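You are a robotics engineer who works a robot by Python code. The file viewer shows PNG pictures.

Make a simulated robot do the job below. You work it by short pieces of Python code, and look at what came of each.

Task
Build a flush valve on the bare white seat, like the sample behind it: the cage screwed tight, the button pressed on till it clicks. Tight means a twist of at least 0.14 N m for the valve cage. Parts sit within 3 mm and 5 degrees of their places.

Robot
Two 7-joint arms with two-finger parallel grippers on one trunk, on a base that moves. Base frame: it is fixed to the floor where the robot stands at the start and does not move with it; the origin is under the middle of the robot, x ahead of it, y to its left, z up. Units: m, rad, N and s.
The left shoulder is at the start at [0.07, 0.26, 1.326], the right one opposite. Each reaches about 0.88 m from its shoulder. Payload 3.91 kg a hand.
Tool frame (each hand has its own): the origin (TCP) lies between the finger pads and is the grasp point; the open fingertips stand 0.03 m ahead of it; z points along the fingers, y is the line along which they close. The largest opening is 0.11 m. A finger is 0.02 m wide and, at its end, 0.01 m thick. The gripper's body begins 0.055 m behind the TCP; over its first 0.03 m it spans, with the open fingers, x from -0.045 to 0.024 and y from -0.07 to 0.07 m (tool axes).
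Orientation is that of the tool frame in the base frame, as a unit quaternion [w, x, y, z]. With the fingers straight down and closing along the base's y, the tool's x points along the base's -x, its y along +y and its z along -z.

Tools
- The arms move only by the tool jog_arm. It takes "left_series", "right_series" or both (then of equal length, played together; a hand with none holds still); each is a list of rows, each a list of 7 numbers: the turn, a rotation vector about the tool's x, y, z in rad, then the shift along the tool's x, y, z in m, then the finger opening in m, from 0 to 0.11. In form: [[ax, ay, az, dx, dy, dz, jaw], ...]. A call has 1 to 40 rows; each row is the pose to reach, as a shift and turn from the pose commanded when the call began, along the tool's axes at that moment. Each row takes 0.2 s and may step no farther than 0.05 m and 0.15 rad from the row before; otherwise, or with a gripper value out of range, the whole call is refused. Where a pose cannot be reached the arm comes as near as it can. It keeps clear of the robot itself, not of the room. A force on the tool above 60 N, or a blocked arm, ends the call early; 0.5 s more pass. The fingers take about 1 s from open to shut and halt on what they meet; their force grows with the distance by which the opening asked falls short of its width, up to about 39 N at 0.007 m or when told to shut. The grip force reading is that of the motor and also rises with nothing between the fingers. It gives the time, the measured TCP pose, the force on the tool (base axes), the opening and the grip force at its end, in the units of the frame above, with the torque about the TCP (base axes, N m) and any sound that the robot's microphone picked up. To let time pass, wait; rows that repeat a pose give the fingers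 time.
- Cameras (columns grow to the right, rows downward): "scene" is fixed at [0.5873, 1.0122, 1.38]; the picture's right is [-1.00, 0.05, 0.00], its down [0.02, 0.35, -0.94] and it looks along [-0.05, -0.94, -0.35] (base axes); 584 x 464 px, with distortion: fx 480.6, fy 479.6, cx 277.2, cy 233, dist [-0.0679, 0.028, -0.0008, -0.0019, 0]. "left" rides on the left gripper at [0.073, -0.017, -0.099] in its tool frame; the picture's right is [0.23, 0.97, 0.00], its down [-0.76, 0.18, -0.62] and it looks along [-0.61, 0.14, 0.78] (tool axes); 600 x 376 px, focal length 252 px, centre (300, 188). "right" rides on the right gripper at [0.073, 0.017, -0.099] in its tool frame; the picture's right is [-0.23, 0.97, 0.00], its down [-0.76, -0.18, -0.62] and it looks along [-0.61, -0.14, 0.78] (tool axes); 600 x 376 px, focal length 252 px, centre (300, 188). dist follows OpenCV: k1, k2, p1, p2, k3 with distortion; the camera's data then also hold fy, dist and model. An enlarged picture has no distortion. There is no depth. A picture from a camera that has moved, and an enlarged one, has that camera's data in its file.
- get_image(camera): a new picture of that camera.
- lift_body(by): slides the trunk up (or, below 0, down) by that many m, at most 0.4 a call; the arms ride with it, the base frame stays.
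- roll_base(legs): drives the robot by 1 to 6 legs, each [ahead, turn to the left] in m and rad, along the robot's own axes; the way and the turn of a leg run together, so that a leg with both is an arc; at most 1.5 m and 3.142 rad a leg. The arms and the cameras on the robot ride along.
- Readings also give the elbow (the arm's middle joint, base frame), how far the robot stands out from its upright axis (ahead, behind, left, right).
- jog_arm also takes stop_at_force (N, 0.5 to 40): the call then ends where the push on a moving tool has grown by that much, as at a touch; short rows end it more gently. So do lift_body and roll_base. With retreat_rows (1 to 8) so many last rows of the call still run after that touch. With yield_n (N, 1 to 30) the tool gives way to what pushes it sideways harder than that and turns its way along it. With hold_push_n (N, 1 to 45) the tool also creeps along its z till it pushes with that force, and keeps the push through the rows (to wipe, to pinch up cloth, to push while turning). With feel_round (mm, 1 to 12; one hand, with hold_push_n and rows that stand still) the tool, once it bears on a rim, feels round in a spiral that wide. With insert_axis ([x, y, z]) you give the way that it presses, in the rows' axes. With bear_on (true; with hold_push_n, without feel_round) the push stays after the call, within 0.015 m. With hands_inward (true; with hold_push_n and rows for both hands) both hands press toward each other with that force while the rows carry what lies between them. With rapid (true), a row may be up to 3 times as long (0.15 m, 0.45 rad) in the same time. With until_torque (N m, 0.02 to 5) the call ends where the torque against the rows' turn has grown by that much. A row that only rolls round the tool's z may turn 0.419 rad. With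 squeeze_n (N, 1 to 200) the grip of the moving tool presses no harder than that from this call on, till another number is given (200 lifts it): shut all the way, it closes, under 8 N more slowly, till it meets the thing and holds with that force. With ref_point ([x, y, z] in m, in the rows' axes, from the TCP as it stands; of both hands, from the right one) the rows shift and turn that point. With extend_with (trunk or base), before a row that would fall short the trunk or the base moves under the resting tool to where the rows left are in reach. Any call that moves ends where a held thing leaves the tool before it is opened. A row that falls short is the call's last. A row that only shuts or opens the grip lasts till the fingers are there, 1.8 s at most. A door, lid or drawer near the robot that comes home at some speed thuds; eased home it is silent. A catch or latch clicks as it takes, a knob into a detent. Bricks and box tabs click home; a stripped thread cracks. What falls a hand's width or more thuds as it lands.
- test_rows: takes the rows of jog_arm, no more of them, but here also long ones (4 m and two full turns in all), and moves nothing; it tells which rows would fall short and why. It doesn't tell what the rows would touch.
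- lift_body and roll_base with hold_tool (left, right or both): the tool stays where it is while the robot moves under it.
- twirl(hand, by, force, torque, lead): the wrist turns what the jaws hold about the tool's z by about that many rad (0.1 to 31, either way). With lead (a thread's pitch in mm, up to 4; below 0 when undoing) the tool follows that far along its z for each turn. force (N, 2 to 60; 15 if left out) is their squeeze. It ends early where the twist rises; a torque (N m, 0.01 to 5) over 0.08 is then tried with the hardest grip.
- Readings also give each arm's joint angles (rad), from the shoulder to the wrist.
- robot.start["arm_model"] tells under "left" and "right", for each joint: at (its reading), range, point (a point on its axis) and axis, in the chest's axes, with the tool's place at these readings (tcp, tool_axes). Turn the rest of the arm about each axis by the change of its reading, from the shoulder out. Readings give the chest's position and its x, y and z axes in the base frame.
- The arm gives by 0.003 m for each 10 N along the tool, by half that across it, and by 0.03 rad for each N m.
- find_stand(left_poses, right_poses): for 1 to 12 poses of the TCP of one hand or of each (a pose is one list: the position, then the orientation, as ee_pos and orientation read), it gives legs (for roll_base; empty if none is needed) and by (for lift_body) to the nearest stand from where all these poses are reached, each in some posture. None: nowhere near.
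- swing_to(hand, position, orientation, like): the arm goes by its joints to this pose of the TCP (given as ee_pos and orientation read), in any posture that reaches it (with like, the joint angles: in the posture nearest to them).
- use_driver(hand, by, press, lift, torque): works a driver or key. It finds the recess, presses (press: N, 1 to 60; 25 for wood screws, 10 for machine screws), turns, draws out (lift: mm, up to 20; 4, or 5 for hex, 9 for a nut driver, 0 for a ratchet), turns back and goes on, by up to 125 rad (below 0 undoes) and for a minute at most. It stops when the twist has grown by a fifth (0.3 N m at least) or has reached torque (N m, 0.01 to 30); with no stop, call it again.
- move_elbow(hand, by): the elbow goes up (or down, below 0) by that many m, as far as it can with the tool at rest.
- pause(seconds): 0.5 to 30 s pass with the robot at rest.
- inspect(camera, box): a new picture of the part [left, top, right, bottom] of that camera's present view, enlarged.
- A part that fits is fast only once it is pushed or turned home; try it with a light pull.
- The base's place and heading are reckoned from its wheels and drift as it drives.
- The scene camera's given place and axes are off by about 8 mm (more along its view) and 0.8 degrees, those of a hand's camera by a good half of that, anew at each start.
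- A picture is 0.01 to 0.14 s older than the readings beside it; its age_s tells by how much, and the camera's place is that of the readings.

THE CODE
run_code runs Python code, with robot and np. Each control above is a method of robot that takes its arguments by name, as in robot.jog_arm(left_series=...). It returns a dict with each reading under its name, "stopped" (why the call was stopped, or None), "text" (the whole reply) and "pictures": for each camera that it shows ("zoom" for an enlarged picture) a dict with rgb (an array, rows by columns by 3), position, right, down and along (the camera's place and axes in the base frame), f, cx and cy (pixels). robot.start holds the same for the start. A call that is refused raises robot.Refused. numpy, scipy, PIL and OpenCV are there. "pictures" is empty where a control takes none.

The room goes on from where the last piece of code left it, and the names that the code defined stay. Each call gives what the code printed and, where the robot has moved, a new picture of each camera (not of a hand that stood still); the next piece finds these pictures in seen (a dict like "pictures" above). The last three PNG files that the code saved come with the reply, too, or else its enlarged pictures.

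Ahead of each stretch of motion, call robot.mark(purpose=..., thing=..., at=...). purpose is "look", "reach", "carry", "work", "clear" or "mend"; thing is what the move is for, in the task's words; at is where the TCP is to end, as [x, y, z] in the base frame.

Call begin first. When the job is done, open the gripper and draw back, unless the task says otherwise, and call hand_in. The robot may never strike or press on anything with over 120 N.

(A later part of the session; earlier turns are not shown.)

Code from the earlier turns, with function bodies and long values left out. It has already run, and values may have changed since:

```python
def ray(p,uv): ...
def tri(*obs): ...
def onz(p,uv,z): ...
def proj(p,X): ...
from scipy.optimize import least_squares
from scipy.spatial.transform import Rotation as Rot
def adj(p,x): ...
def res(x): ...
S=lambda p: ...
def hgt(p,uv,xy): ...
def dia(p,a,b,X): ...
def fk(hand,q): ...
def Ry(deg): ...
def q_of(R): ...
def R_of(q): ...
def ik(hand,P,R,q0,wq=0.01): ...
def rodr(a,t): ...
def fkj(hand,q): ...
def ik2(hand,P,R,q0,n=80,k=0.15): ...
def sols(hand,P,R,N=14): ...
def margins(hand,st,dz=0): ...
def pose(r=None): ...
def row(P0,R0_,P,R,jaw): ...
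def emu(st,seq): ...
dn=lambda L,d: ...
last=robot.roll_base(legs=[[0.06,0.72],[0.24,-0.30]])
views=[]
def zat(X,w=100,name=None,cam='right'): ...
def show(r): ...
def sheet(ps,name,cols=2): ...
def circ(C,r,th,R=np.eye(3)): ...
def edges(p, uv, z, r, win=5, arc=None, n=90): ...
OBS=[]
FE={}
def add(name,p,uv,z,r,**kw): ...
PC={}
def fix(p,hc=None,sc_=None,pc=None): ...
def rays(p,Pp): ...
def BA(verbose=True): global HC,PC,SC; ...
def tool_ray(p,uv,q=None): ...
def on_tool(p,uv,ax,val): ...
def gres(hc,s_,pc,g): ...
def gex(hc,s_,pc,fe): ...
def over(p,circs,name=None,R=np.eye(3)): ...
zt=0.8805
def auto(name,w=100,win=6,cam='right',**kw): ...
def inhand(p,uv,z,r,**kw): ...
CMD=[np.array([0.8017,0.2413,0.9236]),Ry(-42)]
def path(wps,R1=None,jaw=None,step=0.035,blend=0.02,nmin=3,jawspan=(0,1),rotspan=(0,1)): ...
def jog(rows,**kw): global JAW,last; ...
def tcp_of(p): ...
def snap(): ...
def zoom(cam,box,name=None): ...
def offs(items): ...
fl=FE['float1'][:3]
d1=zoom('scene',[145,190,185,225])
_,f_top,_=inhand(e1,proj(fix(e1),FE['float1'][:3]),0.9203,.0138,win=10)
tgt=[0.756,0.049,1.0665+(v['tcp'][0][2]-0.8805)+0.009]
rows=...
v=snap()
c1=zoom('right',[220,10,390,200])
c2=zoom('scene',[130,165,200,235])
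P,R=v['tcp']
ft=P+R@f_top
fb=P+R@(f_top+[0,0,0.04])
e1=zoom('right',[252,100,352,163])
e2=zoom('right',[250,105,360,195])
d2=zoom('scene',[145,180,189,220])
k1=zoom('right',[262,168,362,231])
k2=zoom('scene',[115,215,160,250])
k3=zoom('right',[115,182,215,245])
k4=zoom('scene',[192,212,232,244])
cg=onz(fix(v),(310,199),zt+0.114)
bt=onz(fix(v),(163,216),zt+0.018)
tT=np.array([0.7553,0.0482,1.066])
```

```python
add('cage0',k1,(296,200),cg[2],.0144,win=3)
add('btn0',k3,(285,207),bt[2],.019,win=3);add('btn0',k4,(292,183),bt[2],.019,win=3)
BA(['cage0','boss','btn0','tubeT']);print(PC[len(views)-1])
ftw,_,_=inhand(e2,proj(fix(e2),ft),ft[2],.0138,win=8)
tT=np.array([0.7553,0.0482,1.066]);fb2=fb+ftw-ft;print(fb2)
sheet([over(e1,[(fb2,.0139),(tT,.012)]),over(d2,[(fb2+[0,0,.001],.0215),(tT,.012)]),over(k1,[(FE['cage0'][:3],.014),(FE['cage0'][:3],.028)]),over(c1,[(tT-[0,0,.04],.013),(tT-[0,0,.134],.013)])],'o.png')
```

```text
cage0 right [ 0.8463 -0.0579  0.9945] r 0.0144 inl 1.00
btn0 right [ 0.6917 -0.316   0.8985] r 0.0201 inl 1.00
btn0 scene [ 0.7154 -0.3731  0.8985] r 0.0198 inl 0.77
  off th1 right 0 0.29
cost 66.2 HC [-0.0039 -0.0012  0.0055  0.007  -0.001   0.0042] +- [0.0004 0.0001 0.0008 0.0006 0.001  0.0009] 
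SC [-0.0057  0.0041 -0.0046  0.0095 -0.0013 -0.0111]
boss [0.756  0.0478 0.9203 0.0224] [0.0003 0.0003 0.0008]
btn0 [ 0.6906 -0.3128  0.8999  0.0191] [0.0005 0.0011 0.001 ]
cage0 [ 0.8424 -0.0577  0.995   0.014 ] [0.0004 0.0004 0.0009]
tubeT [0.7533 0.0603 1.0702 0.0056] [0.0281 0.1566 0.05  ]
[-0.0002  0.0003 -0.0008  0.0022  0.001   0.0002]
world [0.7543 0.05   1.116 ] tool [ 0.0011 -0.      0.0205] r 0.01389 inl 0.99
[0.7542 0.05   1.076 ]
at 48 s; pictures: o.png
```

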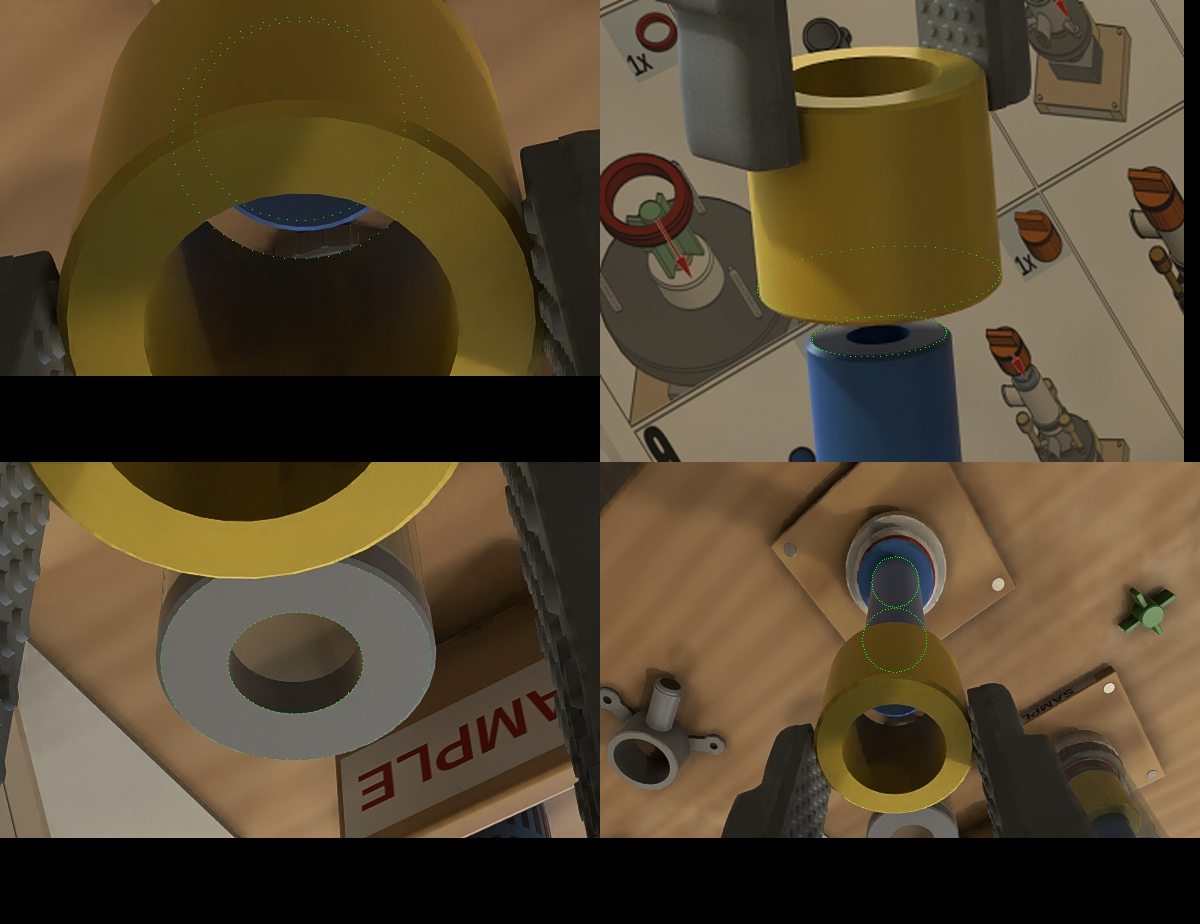

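```python
OBS[:]=[o for o in OBS if o[0]!='tubeT']
robot.mark(purpose='carry',thing='yellow float',at=[0.757,0.047,1.015])
jog(path([CMD[0]+[0.0015,-0.0023,-0.0065]],CMD[1],0.0))
v=snap()
def stopfit(names):
    # fit only this stop's small pose error from fixed marks
    k=len(views)-1;n0=len(OBS)
    for n in names: auto(n,win=8)
    it=OBS[n0:]
    def f(x):
        r=[x[:3]/0.0004,x[3:]/0.0012]
        for n,p,Pp in it:
            q=fix(p,pc={k:x});D=rays(q,Pp[::3]);c=FE[n];t=(c[2]-q['position'][2])/D[:,2];X=q['position']+D*t[:,None]
            e=np.linalg.norm(X[:,:2]-c[:2],axis=1)-c[3];r.append((e-0.7*e.mean())/0.00015/np.sqrt(len(e)/2))
        return np.concatenate(r)
    PC[k]=least_squares(f,np.zeros(6),x_scale=1e-3).x;print('stop',PC[k]*1e3)
    return tcp_of(adj(views[-1],PC[k]))
P,R=stopfit(['s2','s3']);fb=P+R@(f_top+[0,0,0.04]);tT=np.array([0.7557,0.0477,1.066]);print(fb,(fb-tT)*1e3)
e1=zoom('right',[252,100,352,163]);d2=zoom('scene',[145,180,189,220])
sheet([over(e1,[(fb,.0139),(tT,.012)]),over(d2,[(fb+[0,0,.001],.0215),(tT,.012)])],'o.png')
```

```text
t 48.7 P [0.7564 0.0456 1.1304] z [-0.0019  0.0007 -1.    ] yaw -42.1 F [-0.1, 0.8, -0.2] T [-0.02, -0.02, -0.01] open 0.0413 grip 15.1 q [2.087, 0.728, -2.046, 2.281, -1.236, 0.213, -2.096] stopped None
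  > right joints allow a turn about the tool's z of: [5.061, -0.873]
  cmd [0.7575 0.0467 1.1293] err mm [-1.1 -1.1  1.1] mrad [1. 2. 0.]
  tcp by camera [0.7567 0.0467 1.1287] err mm [-0.8 -0.  -0.6] mrad [ 1.  1. -1.]
s2 right [0.6966 0.0238 0.8932] r 0.0039 inl 0.84
s3 right [0.8149 0.082  0.8931] r 0.0038 inl 1.00
stop [ 0.2513 -0.0845  0.3081 -0.4173 -0.8327  0.4533]
[0.7562 0.0473 1.0686] [ 0.5148 -0.4025  2.6142]
at 49 s; pictures: scene, right, o.png
```

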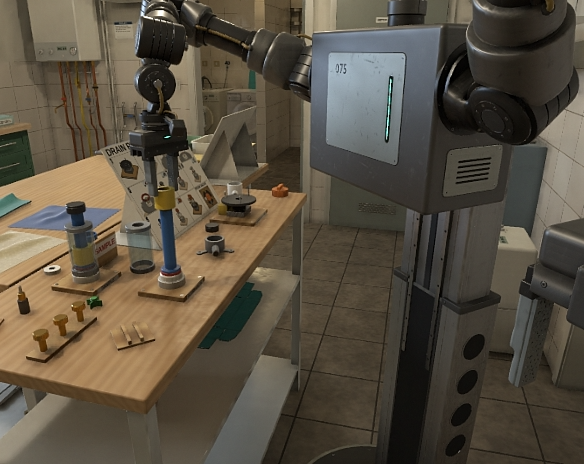

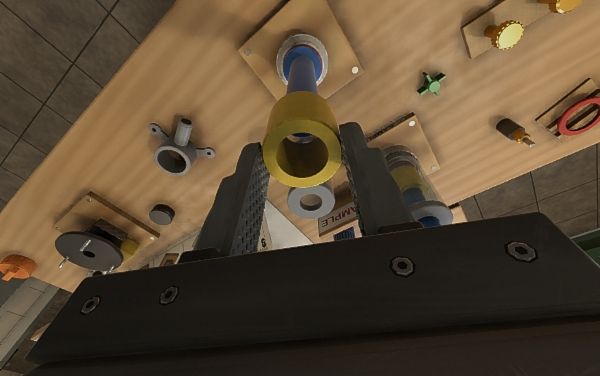

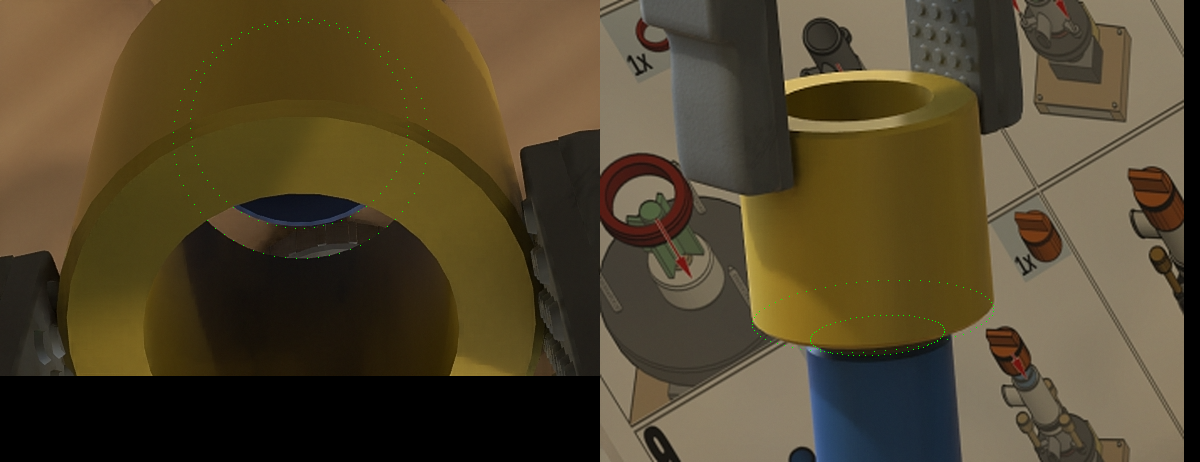

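```python
xy=CMD[0][:2]+[-0.0008,0.0008];z0=CMD[0][2]
robot.mark(purpose='carry',thing='yellow float',at=[xy[0],xy[1],1.0145])
zs=[z0-d/1000 for d in [0.5,1.5,3,4.5,6.5,9,13]];zs+=list(np.arange(zs[-1]-0.005,1.02,-0.005))+[1.018,1.016,1.015]
jog([row(*CMD,[xy[0],xy[1],z],CMD[1],0.0) for z in zs],stop_at_force=6)
v=snap()
c1=zoom('right',[220,60,390,260]);c2=zoom('scene',[120,180,220,300]);sheet([c1,c2],'c.png')
```

```text
t 50.5 P [0.7555 0.0458 1.1253] z [-0.0019  0.0007 -1.    ] yaw -42.1 F [0.3, 0.1, 0.2] T [0.01, 0.02, -0.01] open 0.0413 grip 15.2 q [2.075, 0.726, -2.046, 2.281, -1.234, 0.201, -2.093] stopped stopped in row 6 (right hand): the force on the tool changed by as much as was asked; the commanded pose now lies on the row's line, as far along as the tool got
  > right joints allow a turn about the tool's z of: [5.061, -0.873]
  > stopped in row 6 (right hand): the force on the tool changed by as much as was asked; the commanded pose now lies on the row's line, as far along as the tool got
  cmd [0.7567 0.0475 1.1253] err mm [-1.2 -1.7  0. ] mrad [1. 2. 0.]
  tcp by camera [0.7558 0.0469 1.1248] err mm [-0.9 -0.6 -0.4] mrad [0. 1. 0.]
at 51 s; pictures: scene, right, c.png
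```

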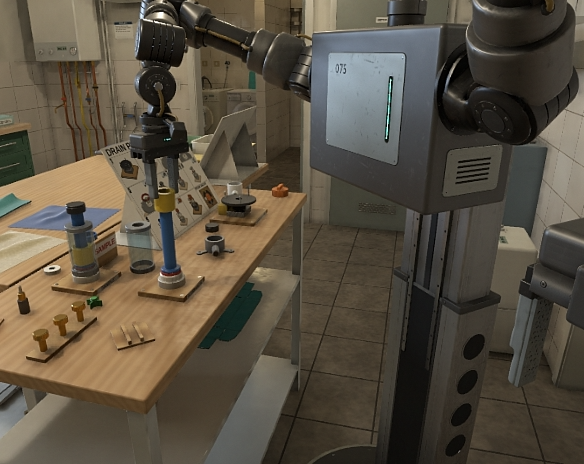

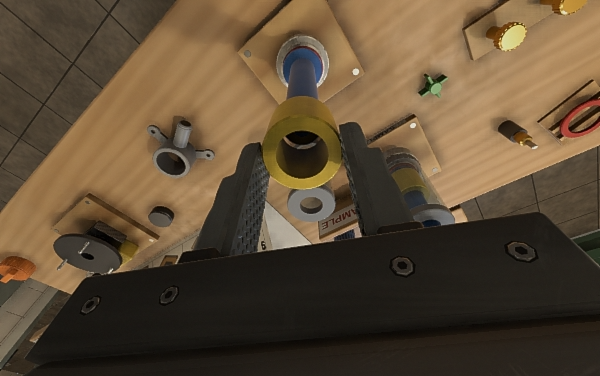

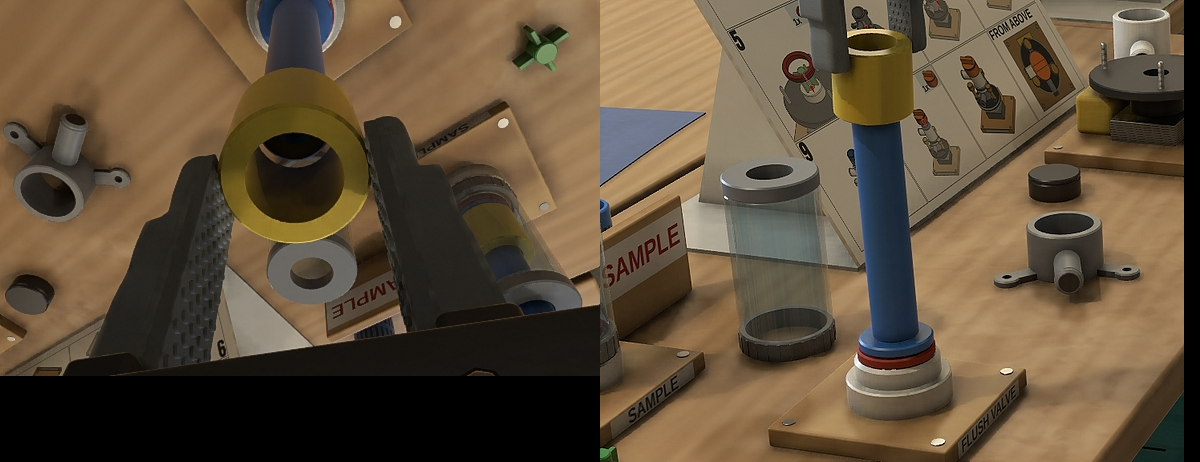

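```python
P,R=stopfit(['s2','s3']);fb=P+R@(f_top+[0,0,0.04]);ft=P+R@f_top;print(fb,(fb-tT)*1e3)
e1p,d2p=e1,d2
e1=zoom('right',[252,100,352,163]);d2=zoom('scene',[145,180,189,220]);e2=zoom('right',[240,90,360,195]);d3=zoom('scene',[150,255,194,295])
sheet([over(e1,[(fb,.0139),(tT,.012),(ft,.0139)]),over(d2,[(fb+[0,0,.001],.0215),(tT,.012),(ft,.0139)]),over(e2,[(fb,.0139),(fb+[0,0,.001],.0215),(ft,.0139)]),d3],'o.png')
```

```text
s2 right [0.6965 0.0229 0.8932] r 0.0038 inl 0.97
s3 right [0.8149 0.0814 0.8931] r 0.0038 inl 1.00
stop [ 0.264   0.226   0.1058  0.6536 -0.8975  0.0031]
[0.7554 0.0479 1.0645] [-0.3168  0.1829 -1.5019]
at 51 s; pictures: o.png
```

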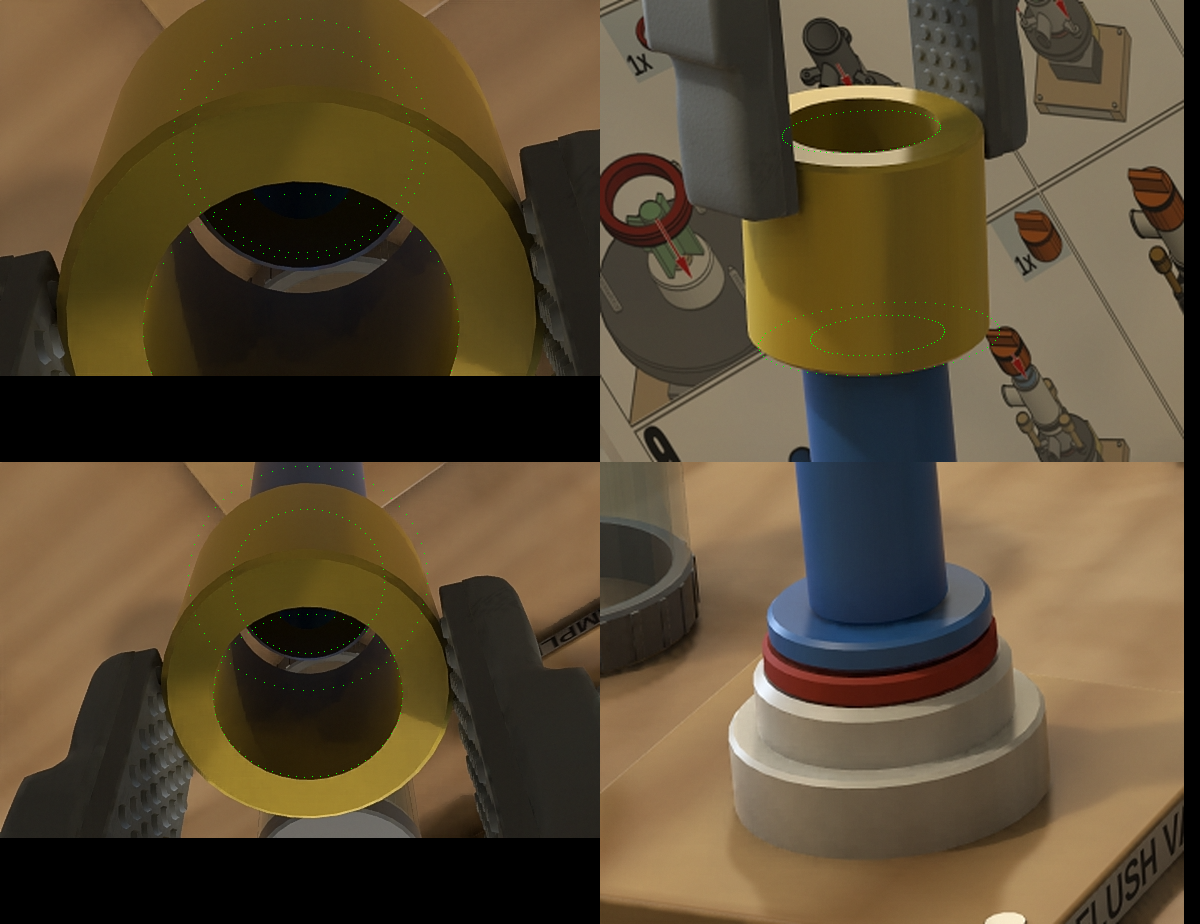

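```python
def fit_tilt(items,x0):
    # items: (picture, pixels, depth along the axis from the top, radius); x = top centre, lean about base x and y
    def f(x):
        Rr=Rot.from_rotvec([x[3],x[4],0]).as_matrix();n=Rr[:,2];r=[]
        for p,Pp,h,rad in items:
            q=fix(p);D=rays(q,np.array(Pp,float));C=x[:3]-n*h;t=((C-q['position'])@n)/(D@n);X=q['position']+D*t[:,None]
            r.append((np.linalg.norm(X-C,axis=1)-rad)/0.0002)
        return np.concatenate(r)
    s=least_squares(f,x0,x_scale=1e-3,loss='soft_l1');print(s.fun.round(1));return s.x
x=fit_tilt([(e1,[(300,181.5),(143.5,330),(459,330),(200,215),(402,215)],0,.0139),(e2,[(308,316.5),(308,145)],0,.0139),(e1,[(300,292.5),(255,285),(187,229),(414,228)],0.04,.0139),(e2,[(308,21)],0.039,.0215)],np.r_[ft,0,0])
Rf=Rot.from_rotvec([x[3],x[4],0]).as_matrix();fbn=x[:3]-Rf[:,2]*0.04;print(x,ft,fbn,R.T@[x[3],x[4],0])
sheet([over(e2,[(x[:3],.0139),(fbn,.0139),(fbn+[0,0,.001],.0215)],R=Rf),over(d2,[(x[:3],.0139),(fbn+[0,0,.001],.0215)],R=Rf)],'o.png')
```

```text
[-0.1 -0.2 -0.1 -0.  -0.2 -0.9 -0.3 -0.2  0.1  1.2  1.3  0.5]
[ 0.7551  0.0483  1.1047 -0.0845 -0.0569] [0.7554 0.0479 1.1045] [0.7574 0.0449 1.0649] [ 0.0246 -0.0989 -0.    ]
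at 51 s; pictures: o.png
```

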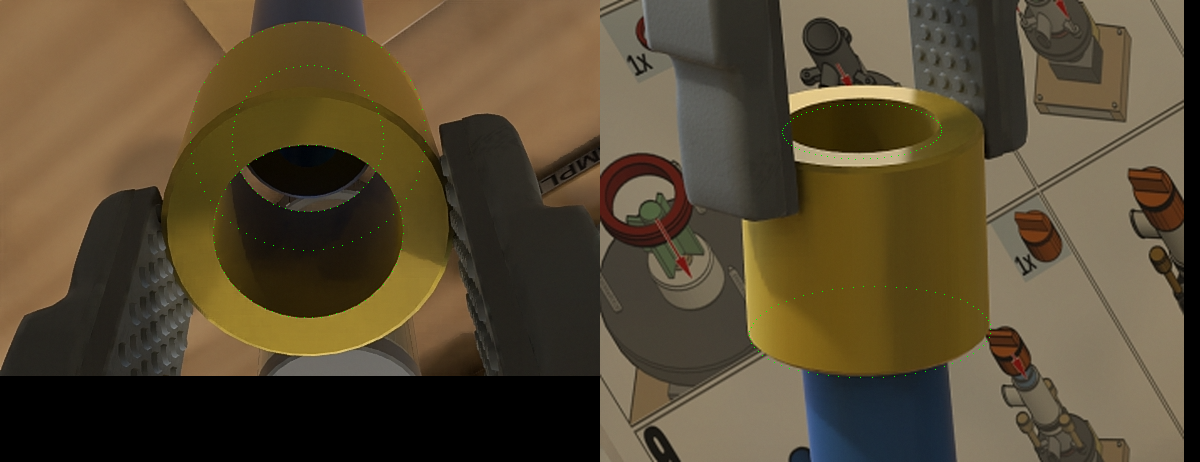

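```python
piv=CMD[0]+CMD[1]@f_top;rv=np.array([0.075,0.065,0]);rows=[]
robot.mark(purpose='carry',thing='yellow float',at=[0.7575,0.046,1.017])
for d,u in [(1,0),(2.5,0),(4.5,0),(7,.05),(10,.22),(13,.45),(16,.7),(19,.9),(23,1),(27,1),(32,1),(37,1),(42,1),(46,1),(48,1)]:
    Rn=Rot.from_rotvec(rv*u).as_matrix()@CMD[1];c=piv+[0.0007*u,-0.0005*u,-d/1000]
    rows.append(row(*CMD,c-Rn@f_top,Rn,0.0))
for d in list(range(52,103,5))+[105,107,108]:
    c=piv+[0.0007,-0.0005,-d/1000];rows.append(row(*CMD,c-Rn@f_top,Rn,0.0))
del rows[14]
jog(rows,stop_at_force=6)
v=snap()
c1=zoom('right',[220,60,390,260]);c2=zoom('scene',[120,180,220,300]);sheet([c1,c2],'c.png')
```

```text
t 56.6 P [0.7574 0.0438 1.0172] z [-0.06    0.0722 -0.9956] yaw -41.9 F [0.6, 0.4, -0.2] T [-0.02, 0.02, 0.01] open 0.0414 grip 19.3 q [1.801, 0.773, -2.114, 2.178, -1.082, -0.026, -2.255] stopped None
  > right joints allow a turn about the tool's z of: [5.236, -0.698]
  cmd [0.7587 0.0455 1.0171] err mm [-1.3 -1.7  0.1] mrad [-3. -5.  2.]
  tcp by camera [0.7585 0.0448 1.0175] err mm [-0.2 -0.7  0.4] mrad [-1. -3.  3.]
at 57 s; pictures: scene, right, c.png
```

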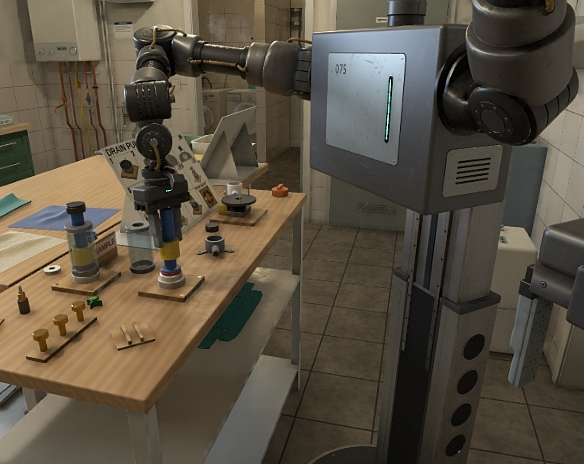

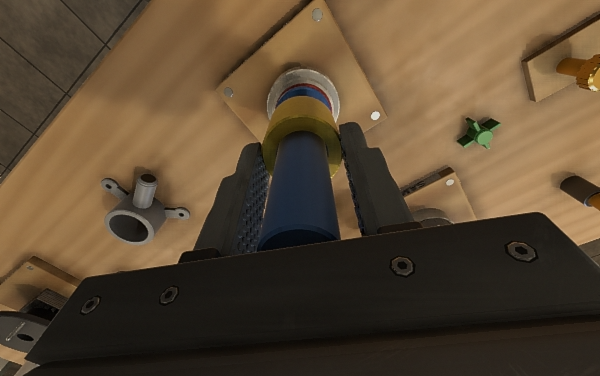

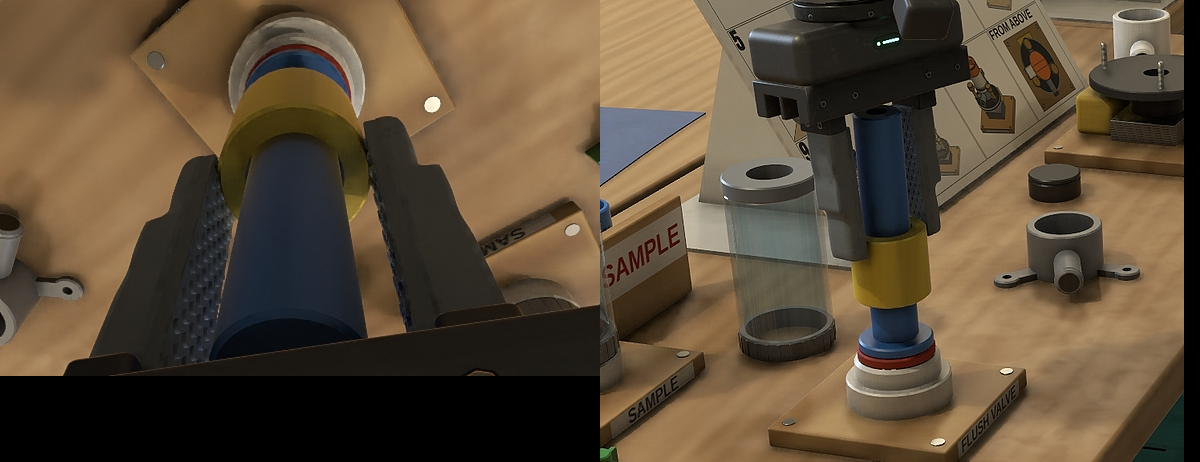

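```python
jog([row(*CMD,CMD[0]-[0,0,d],CMD[1],0.0) for d in (0.002,0.004)],stop_at_force=4)
robot.mark(purpose='clear',thing='yellow float',at=list(CMD[0]))
jog([row(*CMD,CMD[0],CMD[1],0.055)])
cg=FE['cage0'][:3];tgt=[cg[0],cg[1],1.06]
robot.mark(purpose='reach',thing='valve cage',at=[cg[0],cg[1],0.997])
rows=path([[CMD[0][0],CMD[0][1],1.122],[cg[0],cg[1],1.122],tgt],Ry(-42.1),0.085,step=0.035,blend=0.015,jawspan=(0.05,0.6),rotspan=(0.1,0.8));print(len(rows),robot.test_rows(right_series=rows)['text'])
jog(rows)
v=snap()
e1=auto('cage0',win=4);offs(OBS[-1:]);c2=zoom('scene',[110,180,220,300]);sheet([over(e1,[(cg,.014)]),c2],'c.png')
```

```text
t 57.4 P [0.7578 0.0433 1.0133] z [-0.06    0.0722 -0.9956] yaw -41.9 F [0.0, -0.6, 0.4] T [-0.01, 0.0, -0.02] open 0.0414 grip 19.2 q [1.791, 0.771, -2.115, 2.171, -1.079, -0.033, -2.26] stopped None
  > right joints allow a turn about the tool's z of: [5.236, -0.698]
  cmd [0.7587 0.0455 1.0131] err mm [-0.9 -2.2  0.2] mrad [-3. -5.  2.]
t 58.0 P [0.7582 0.0434 1.013 ] z [-0.0718  0.0747 -0.9946] yaw -42.1 F [0.1, -0.1, -0.2] T [0.0, 0.01, 0.0] open 0.0557 grip 0.0 q [1.789, 0.773, -2.114, 2.162, -1.077, -0.021, -2.269] stopped None
  > right joints allow a turn about the tool's z of: [5.236, -0.698]
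  cmd [0.7587 0.0455 1.0131] err mm [-0.5 -2.1 -0.1] mrad [-0.  7. -0.]
14 every row is in reach
t 61.2 P [ 0.8427 -0.0565  1.0618] z [-0.0026 -0.0012 -1.    ] yaw -41.9 F [0.2, -0.3, 0.5] T [-0.01, 0.01, -0.01] open 0.0846 grip 0.1 q [1.969, 0.965, -2.18, 1.977, -1.232, 0.096, -2.635] stopped None
  > right joints allow a turn about the tool's z of: [5.585, -0.349]
  cmd [ 0.8424 -0.0577  1.06  ] err mm [0.3 1.2 1.8] mrad [-1.  3.  3.]
  tcp by camera [ 0.8424 -0.0563  1.0617] err mm [-0.1  1.4  1.7] mrad [-3.  1.  2.]
cage0 right [ 0.8425 -0.0555  0.995 ] r 0.0141 inl 0.60
cage0 right [-0.18 -0.48 -0.36]
at 61 s; pictures: scene, right, c.png
```

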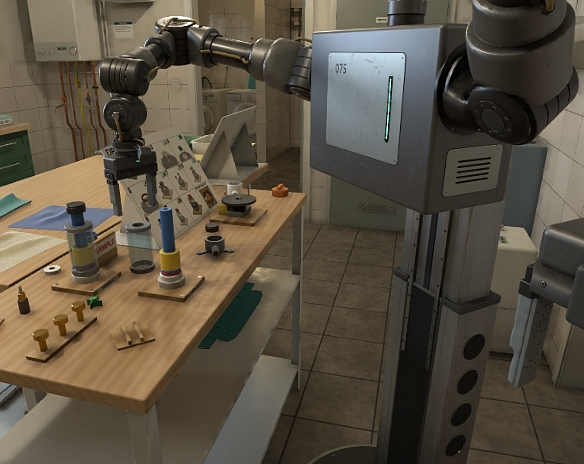

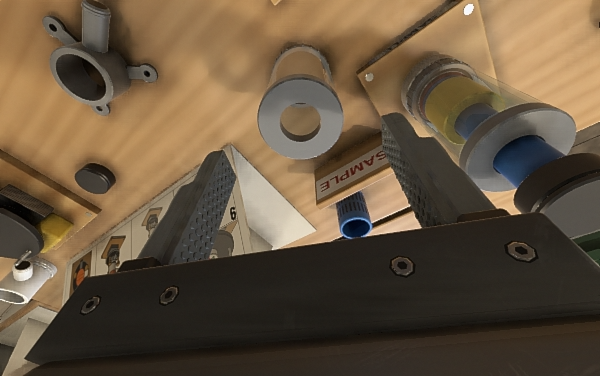

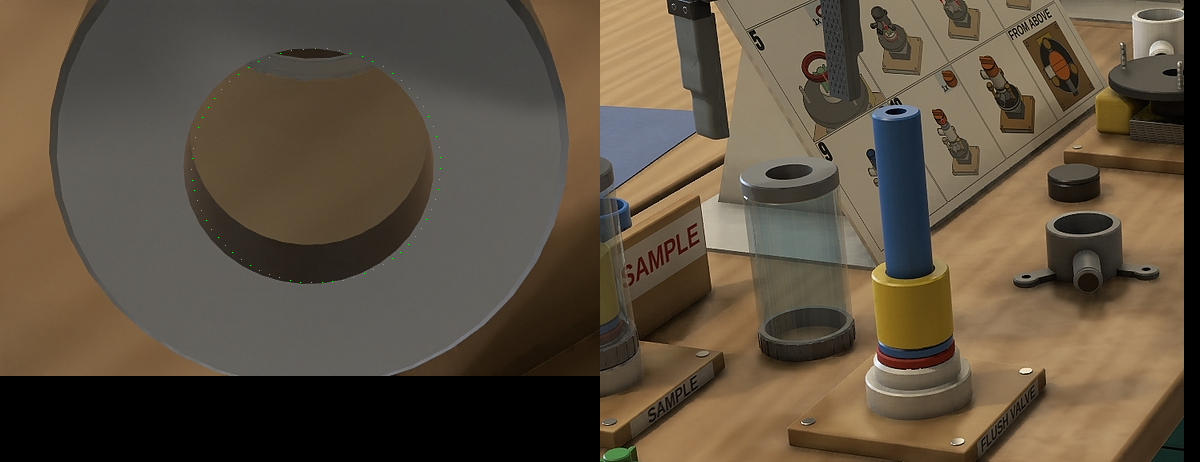

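```python
add('cage0',e1,(308,163),0.995,.0146,win=3);offs(OBS[-1:])
k3=auto('btn0',win=4);offs(OBS[-1:])
sm1=zoom('right',[390,40,600,240])
tgt=[cg[0]-0.0005,cg[1]-0.002,0.9965]
jog(path([tgt],CMD[1],0.074,step=0.02))
v=snap();P,R=v['tcp'];e1=zat(cg,130);_,c_top,_=inhand(e1,proj(fix(e1),cg),0.995,.028,win=10)
assert np.abs(c_top[:2]).max()<0.003
jog([row(*CMD,CMD[0],CMD[1],0.0)]*2,squeeze_n=32)
v=snap();e1=zoom('right',[215,55,395,240]);c2=zoom('scene',[100,190,190,285]);sheet([e1,c2,sm1,over(k3,[(FE['btn0'][:3],.019)])],'c.png')
print(robot.test_rows(right_series=path([[cg[0],cg[1],1.205],[0.756,0.048,1.205],[0.756,0.048,1.03]],CMD[1],0.0))['text'])
```

```text
cage0 right [ 0.8417 -0.0551  0.995 ] r 0.0148 inl 0.67
cage0 right [-0.92 -0.08  0.32]
btn0 right [ 0.6889 -0.3126  0.8999] r 0.0193 inl 0.62
btn0 right [-0.68 -0.61  0.04]
t 62.6 P [ 0.8412 -0.0599  0.9966] z [-0.0052 -0.0023 -1.    ] yaw -41.9 F [0.2, 0.1, -0.7] T [0.05, 0.02, -0.03] open 0.0738 grip 0.1 q [1.806, 0.955, -2.194, 1.916, -1.126, -0.01, -2.679] stopped None
  > right joints allow a turn about the tool's z of: [5.76, -0.349]
  cmd [ 0.8419 -0.0597  0.9965] err mm [-0.7 -0.2  0.1] mrad [-2.  5.  3.]
  tcp by camera [ 0.8423 -0.0592  0.995 ] err mm [ 0.3  0.5 -1.5] mrad [-2.  3.  1.]
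world [ 0.841  -0.0568  0.995 ] tool [0.0026 0.001  0.    ] r 0.02834 inl 0.92
t 63.8 P [ 0.8416 -0.0597  0.9967] z [-0.0052 -0.0023 -1.    ] yaw -41.9 F [0.7, 0.4, -0.1] T [-0.01, -0.01, -0.03] open 0.0571 grip 30.3 q [1.806, 0.955, -2.194, 1.915, -1.126, -0.009, -2.681] stopped None
  > right joints allow a turn about the tool's z of: [5.76, -0.349]
  cmd [ 0.8419 -0.0597  0.9965] err mm [-0.3  0.   0.2] mrad [-2.  5.  3.]
  tcp by camera [ 0.8426 -0.059   0.9951] err mm [ 0.7  0.7 -1.4] mrad [-2.  3.  1.]
every row is in reach
at 64 s; pictures: scene, right, c.png
```

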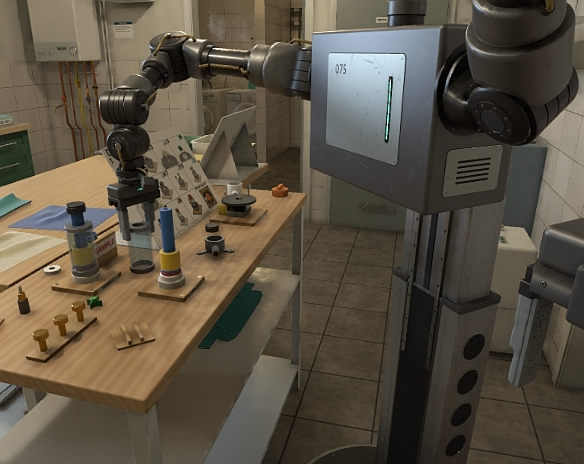

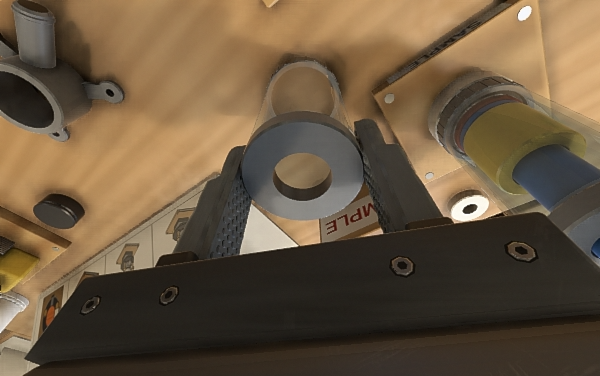

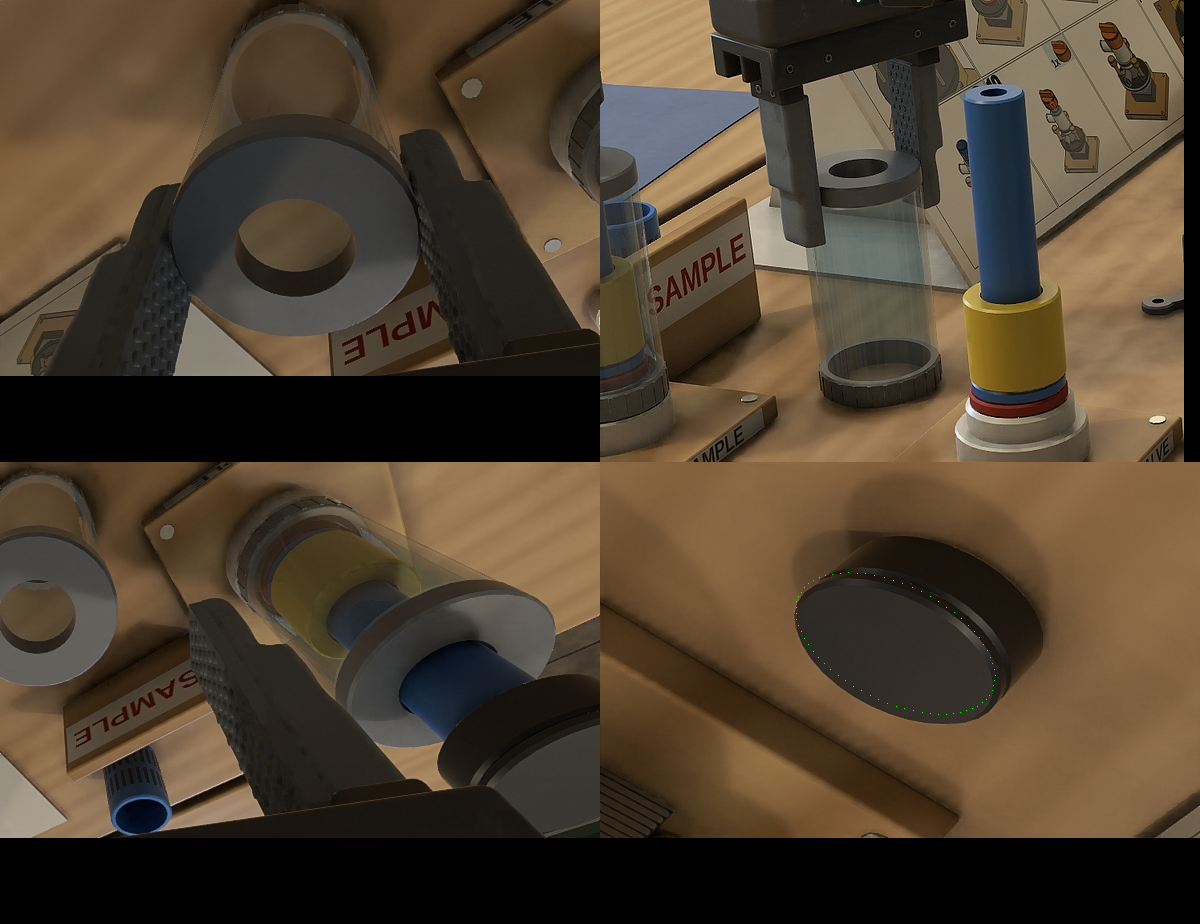

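```python
OBS[:]=[o for o in OBS if not(o[0] in('cage0','btn0') and o[1].get('stop',0)>16)]
e1=zoom('right',[240,135,365,213]);_,c_top,_=inhand(e1,proj(fix(e1),v['tcp'][0]+v['tcp'][1]@[0.0025,0,0.0002]),0.9949,.014,win=5)
sheet([over(e1,[(v['tcp'][0]+v['tcp'][1]@c_top,.014)])],'o.png',1)
off=CMD[1]@c_top;tgt=[0.7560-off[0],0.0483-off[1],1.098]
robot.mark(purpose='carry',thing='valve cage',at=tgt)
last=robot.lift_body(by=0.09);show(last);print(last['trunk travel left (down, up)'],last['chest position']);CMD[0]=CMD[0]+[0,0,0.09]
v=snap()
assert np.abs(v['tcp'][0]-CMD[0]).max()<0.005
rows=path([[CMD[0][0]-0.005,CMD[0][1]+0.005,1.215],[tgt[0],tgt[1],1.222],tgt],CMD[1],0.0,step=0.03,blend=0.014);print(len(rows))
t=robot.test_rows(right_series=rows)['text'];print(t);assert 'every' in t
jog(rows)
v=snap()
c1=zoom('right',[220,20,390,240]);c2=zoom('scene',[120,180,220,300]);sheet([c1,c2],'c.png')
```

```text
world [ 0.8414 -0.0576  0.9949] tool [0.0018 0.0002 0.0002] r 0.01401 inl 0.71
t 65.5 P [ 0.8411 -0.0584  1.0876] z [-0.0026 -0.0012 -1.    ] yaw -41.8 F [-1.0, 0.2, -0.5] T [0.02, -0.01, 0.02] open 0.0569 grip 30.7 q [1.806, 0.956, -2.194, 1.918, -1.122, -0.012, -2.679] stopped None
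[-0.928, 0.012] [0.2663, 0.1471, 1.4182]
  tcp by camera [ 0.8418 -0.0579  1.0874] err mm [-0.1  1.8  0.9] mrad [-1.  1.  2.]
20
every row is in reach
t 70.0 P [0.7573 0.0463 1.0971] z [ 0.0007  0.0019 -1.    ] yaw -42.1 F [-0.2, -0.2, -0.7] T [0.02, -0.02, 0.02] open 0.0569 grip 30.2 q [1.787, 0.695, -2.131, 2.189, -1.131, -0.099, -2.169] stopped None
  > right joints allow a turn about the tool's z of: [5.061, -0.698]
  cmd [0.7572 0.047  1.098 ] err mm [ 0.1 -0.7 -0.9] mrad [ 2. -1.  1.]
  tcp by camera [0.7568 0.0468 1.0982] err mm [-0.4 -0.1  0.2] mrad [-2. -0.  1.]
at 70 s; pictures: scene, right, left, o.png, c.png
```

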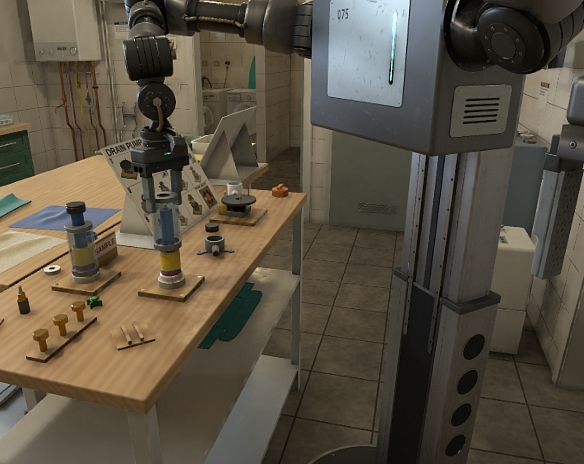

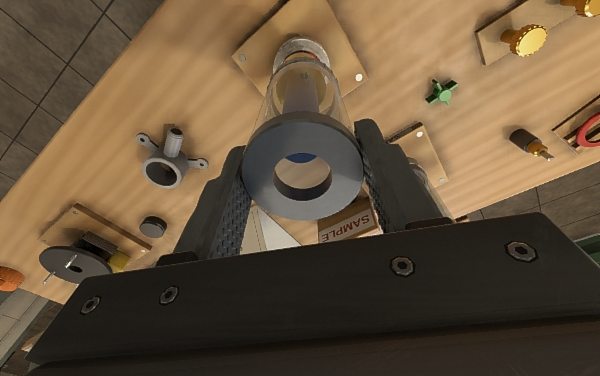

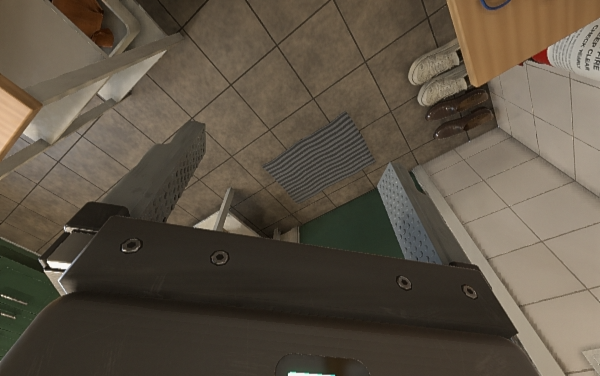

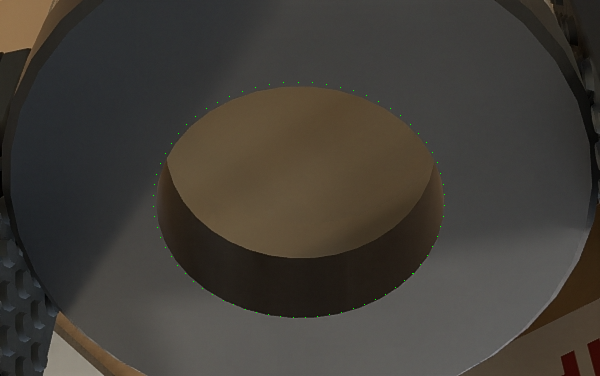

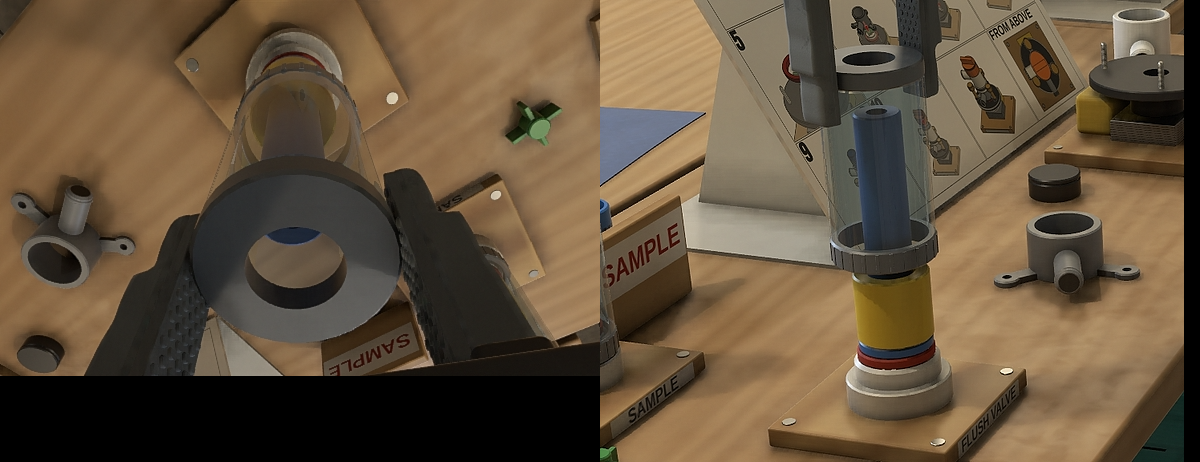

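```python
P,R=stopfit(['s2','s3']);ct=P+R@c_top;cr=P+R@(c_top+[0,0,0.1025]);print(ct,cr)
tT=np.array([0.7559,0.0478,1.066])
e1=zoom('right',[245,138,360,210]);e2=zoom('right',[252,45,352,108]);d1=zoom('scene',[143,186,187,221]);d2=zoom('scene',[146,228,190,263])
sheet([over(e1,[(ct,.014),(ct-[0,0,.01],.014),(tT,.012)]),over(d1,[(ct,.014),(ct,.028),(tT,.012)]),over(e2,[(cr,.0245),(cr,.030)]),over(d2,[(cr,.0245),(cr,.030),(tT-[0,0,.094],.0205)])],'o.png')
```

```text
s2 right [0.6962 0.0219 0.8932] r 0.0039 inl 0.98
s3 right [0.8151 0.0806 0.8931] r 0.0038 inl 1.00
stop [ 0.3019  0.5124 -0.1322  1.4804 -0.8309  0.2533]
[0.756  0.0488 1.0977] [0.7561 0.0487 0.9952]
at 70 s; pictures: o.png
```

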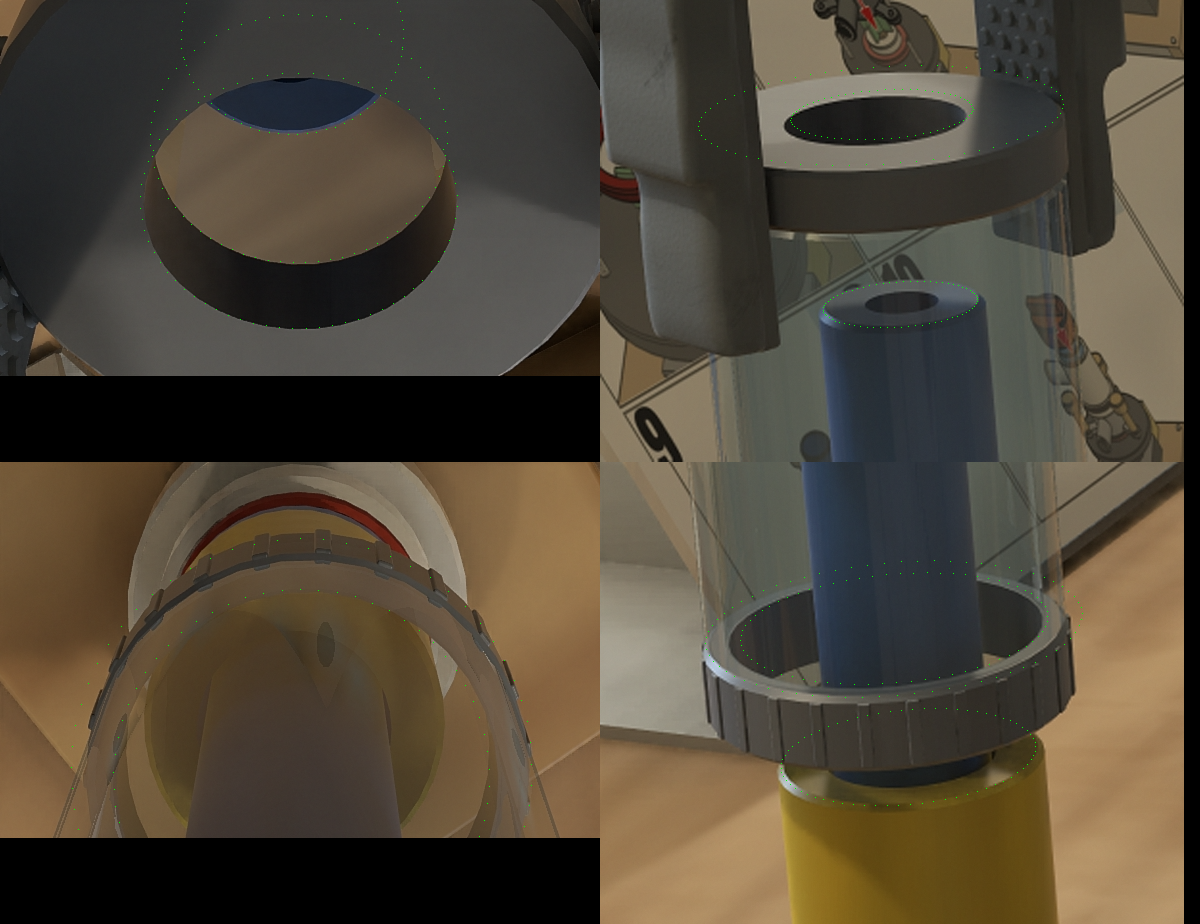

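```python
FE['lid1']=np.r_[ct,.014];FE['ring1']=np.r_[cr,.0245];FE['tubeT']=np.r_[tT,.012]
add('lid1',e1,(299,203),ct[2],.0148,win=3,arc=(20,160));o1=OBS.pop();add('lid1',e1,(299,203),ct[2],.0148,win=3)
add('lid1',d1,(275,120),ct[2],.0147,win=3)
add('tubeT',d1,(302,304),tT[2],.0126,win=2)
OBS.append(('tubeT',e1,np.repeat(np.array([(212,102.5),(250,124),(292,130),(335,123),(374,93.5)]),3,0)))
add('ring1',d2,(292,171),cr[2],.0255,win=4)
add('ring1',e2,(305,304),cr[2],.0253,win=5,arc=(200,340))
BA(['lid1','ring1','tubeT','boss']);print(PC[len(views)-1])
L,Rg_,T=FE['lid1'],FE['ring1'],FE['tubeT']
sheet([over(e1,[(L[:3],L[3]),(T[:3],T[3])]),over(d1,[(L[:3],L[3]),(L[:3],.028),(T[:3],T[3])]),over(e2,[(Rg_[:3],Rg_[3]),(Rg_[:3],.028)]),over(d2,[(Rg_[:3],Rg_[3]),(Rg_[:3],.028)])],'o.png')
```

```text
lid1 right [0.7568 0.0491 1.0977] r 0.0147 inl 1.00
lid1 right [0.7565 0.0494 1.0977] r 0.0151 inl 0.56
lid1 scene [ 0.7818 -0.0006  1.0977] r 0.0147 inl 0.77
tubeT scene [ 0.7802 -0.0018  1.066 ] r 0.0126 inl 0.68
ring1 scene [0.7799 0.0097 0.9952] r 0.0259 inl 0.79
ring1 right [0.755  0.0527 0.9952] r 0.0269 inl 0.77
  off th1 right 0 0.28
  off ring1 scene 24 0.4
  off ring1 right 24 0.38
cost 125.7 HC [-0.0039 -0.0011  0.0054  0.0073 -0.0009  0.005 ] +- [0.0004 0.0001 0.0008 0.0006 0.0009 0.0009] 
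SC [-0.0053  0.0052 -0.0049  0.0087 -0.0017 -0.0121]
boss [0.7557 0.0477 0.9205 0.0223] [0.0003 0.0003 0.0008]
lid1 [0.7568 0.0486 1.0969 0.0142] [0.0003 0.0004 0.0009]
ring1 [0.7566 0.0497 0.9952 0.026 ] [0.0003 0.0005 0.0008]
tubeT [0.7553 0.0484 1.0668 0.012 ] [0.0003 0.0004 0.0009]
[ 0.001   0.0005 -0.0002  0.0012  0.0012  0.0001]
at 70 s; pictures: o.png
```

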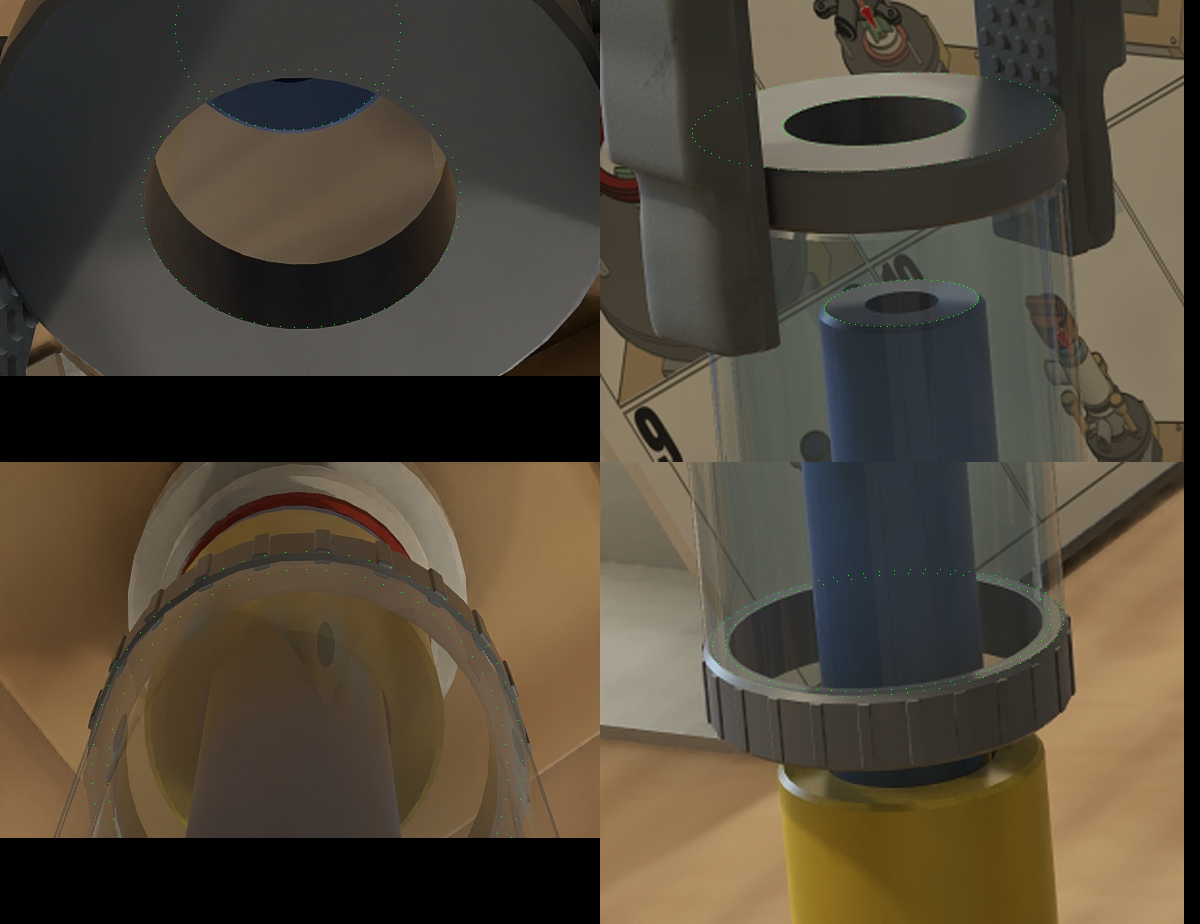

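```python
OBS[:]=[o for o in OBS if o[0]!='ring1' and not(o[0]=='lid1' and o[1] is e1)]
OBS.append(('lid1',e1,np.repeat(np.array([(300,78),(143,205),(457,205),(300,328.5),(155,158),(445,157)]),3,0)))
BA(['lid1','tubeT','boss']);k=len(views)-1;print(PC[k])
L,T=FE['lid1'],FE['tubeT'];P,R=tcp_of(adj(views[-1],PC[k]));print('lid in tool',R.T@(L[:3]-P),R[:,2])
sheet([over(e1,[(L[:3],L[3]),(T[:3],T[3])]),over(d1,[(L[:3],L[3]),(L[:3],.028),(T[:3],T[3])])],'o.png')
```

```text
off th1 right 0 0.28
cost 79.5 HC [-0.0039 -0.0012  0.0055  0.0071 -0.001   0.0047] +- [0.0004 0.0001 0.0008 0.0006 0.0009 0.0008] 
SC [-0.0052  0.0043 -0.005   0.0092 -0.0016 -0.0119]
boss [0.7558 0.0477 0.9204 0.0224] [0.0003 0.0003 0.0008]
lid1 [0.7571 0.0477 1.0964 0.014 ] [0.0003 0.0004 0.0009]
tubeT [0.7555 0.0479 1.0663 0.0118] [0.0003 0.0004 0.0008]
[ 0.0005  0.0005 -0.      0.0013  0.0001  0.0002]
lid in tool [0.0004 0.0001 0.0017] [ 0.0002 -0.0012 -1.    ]
at 70 s; pictures: o.png
```

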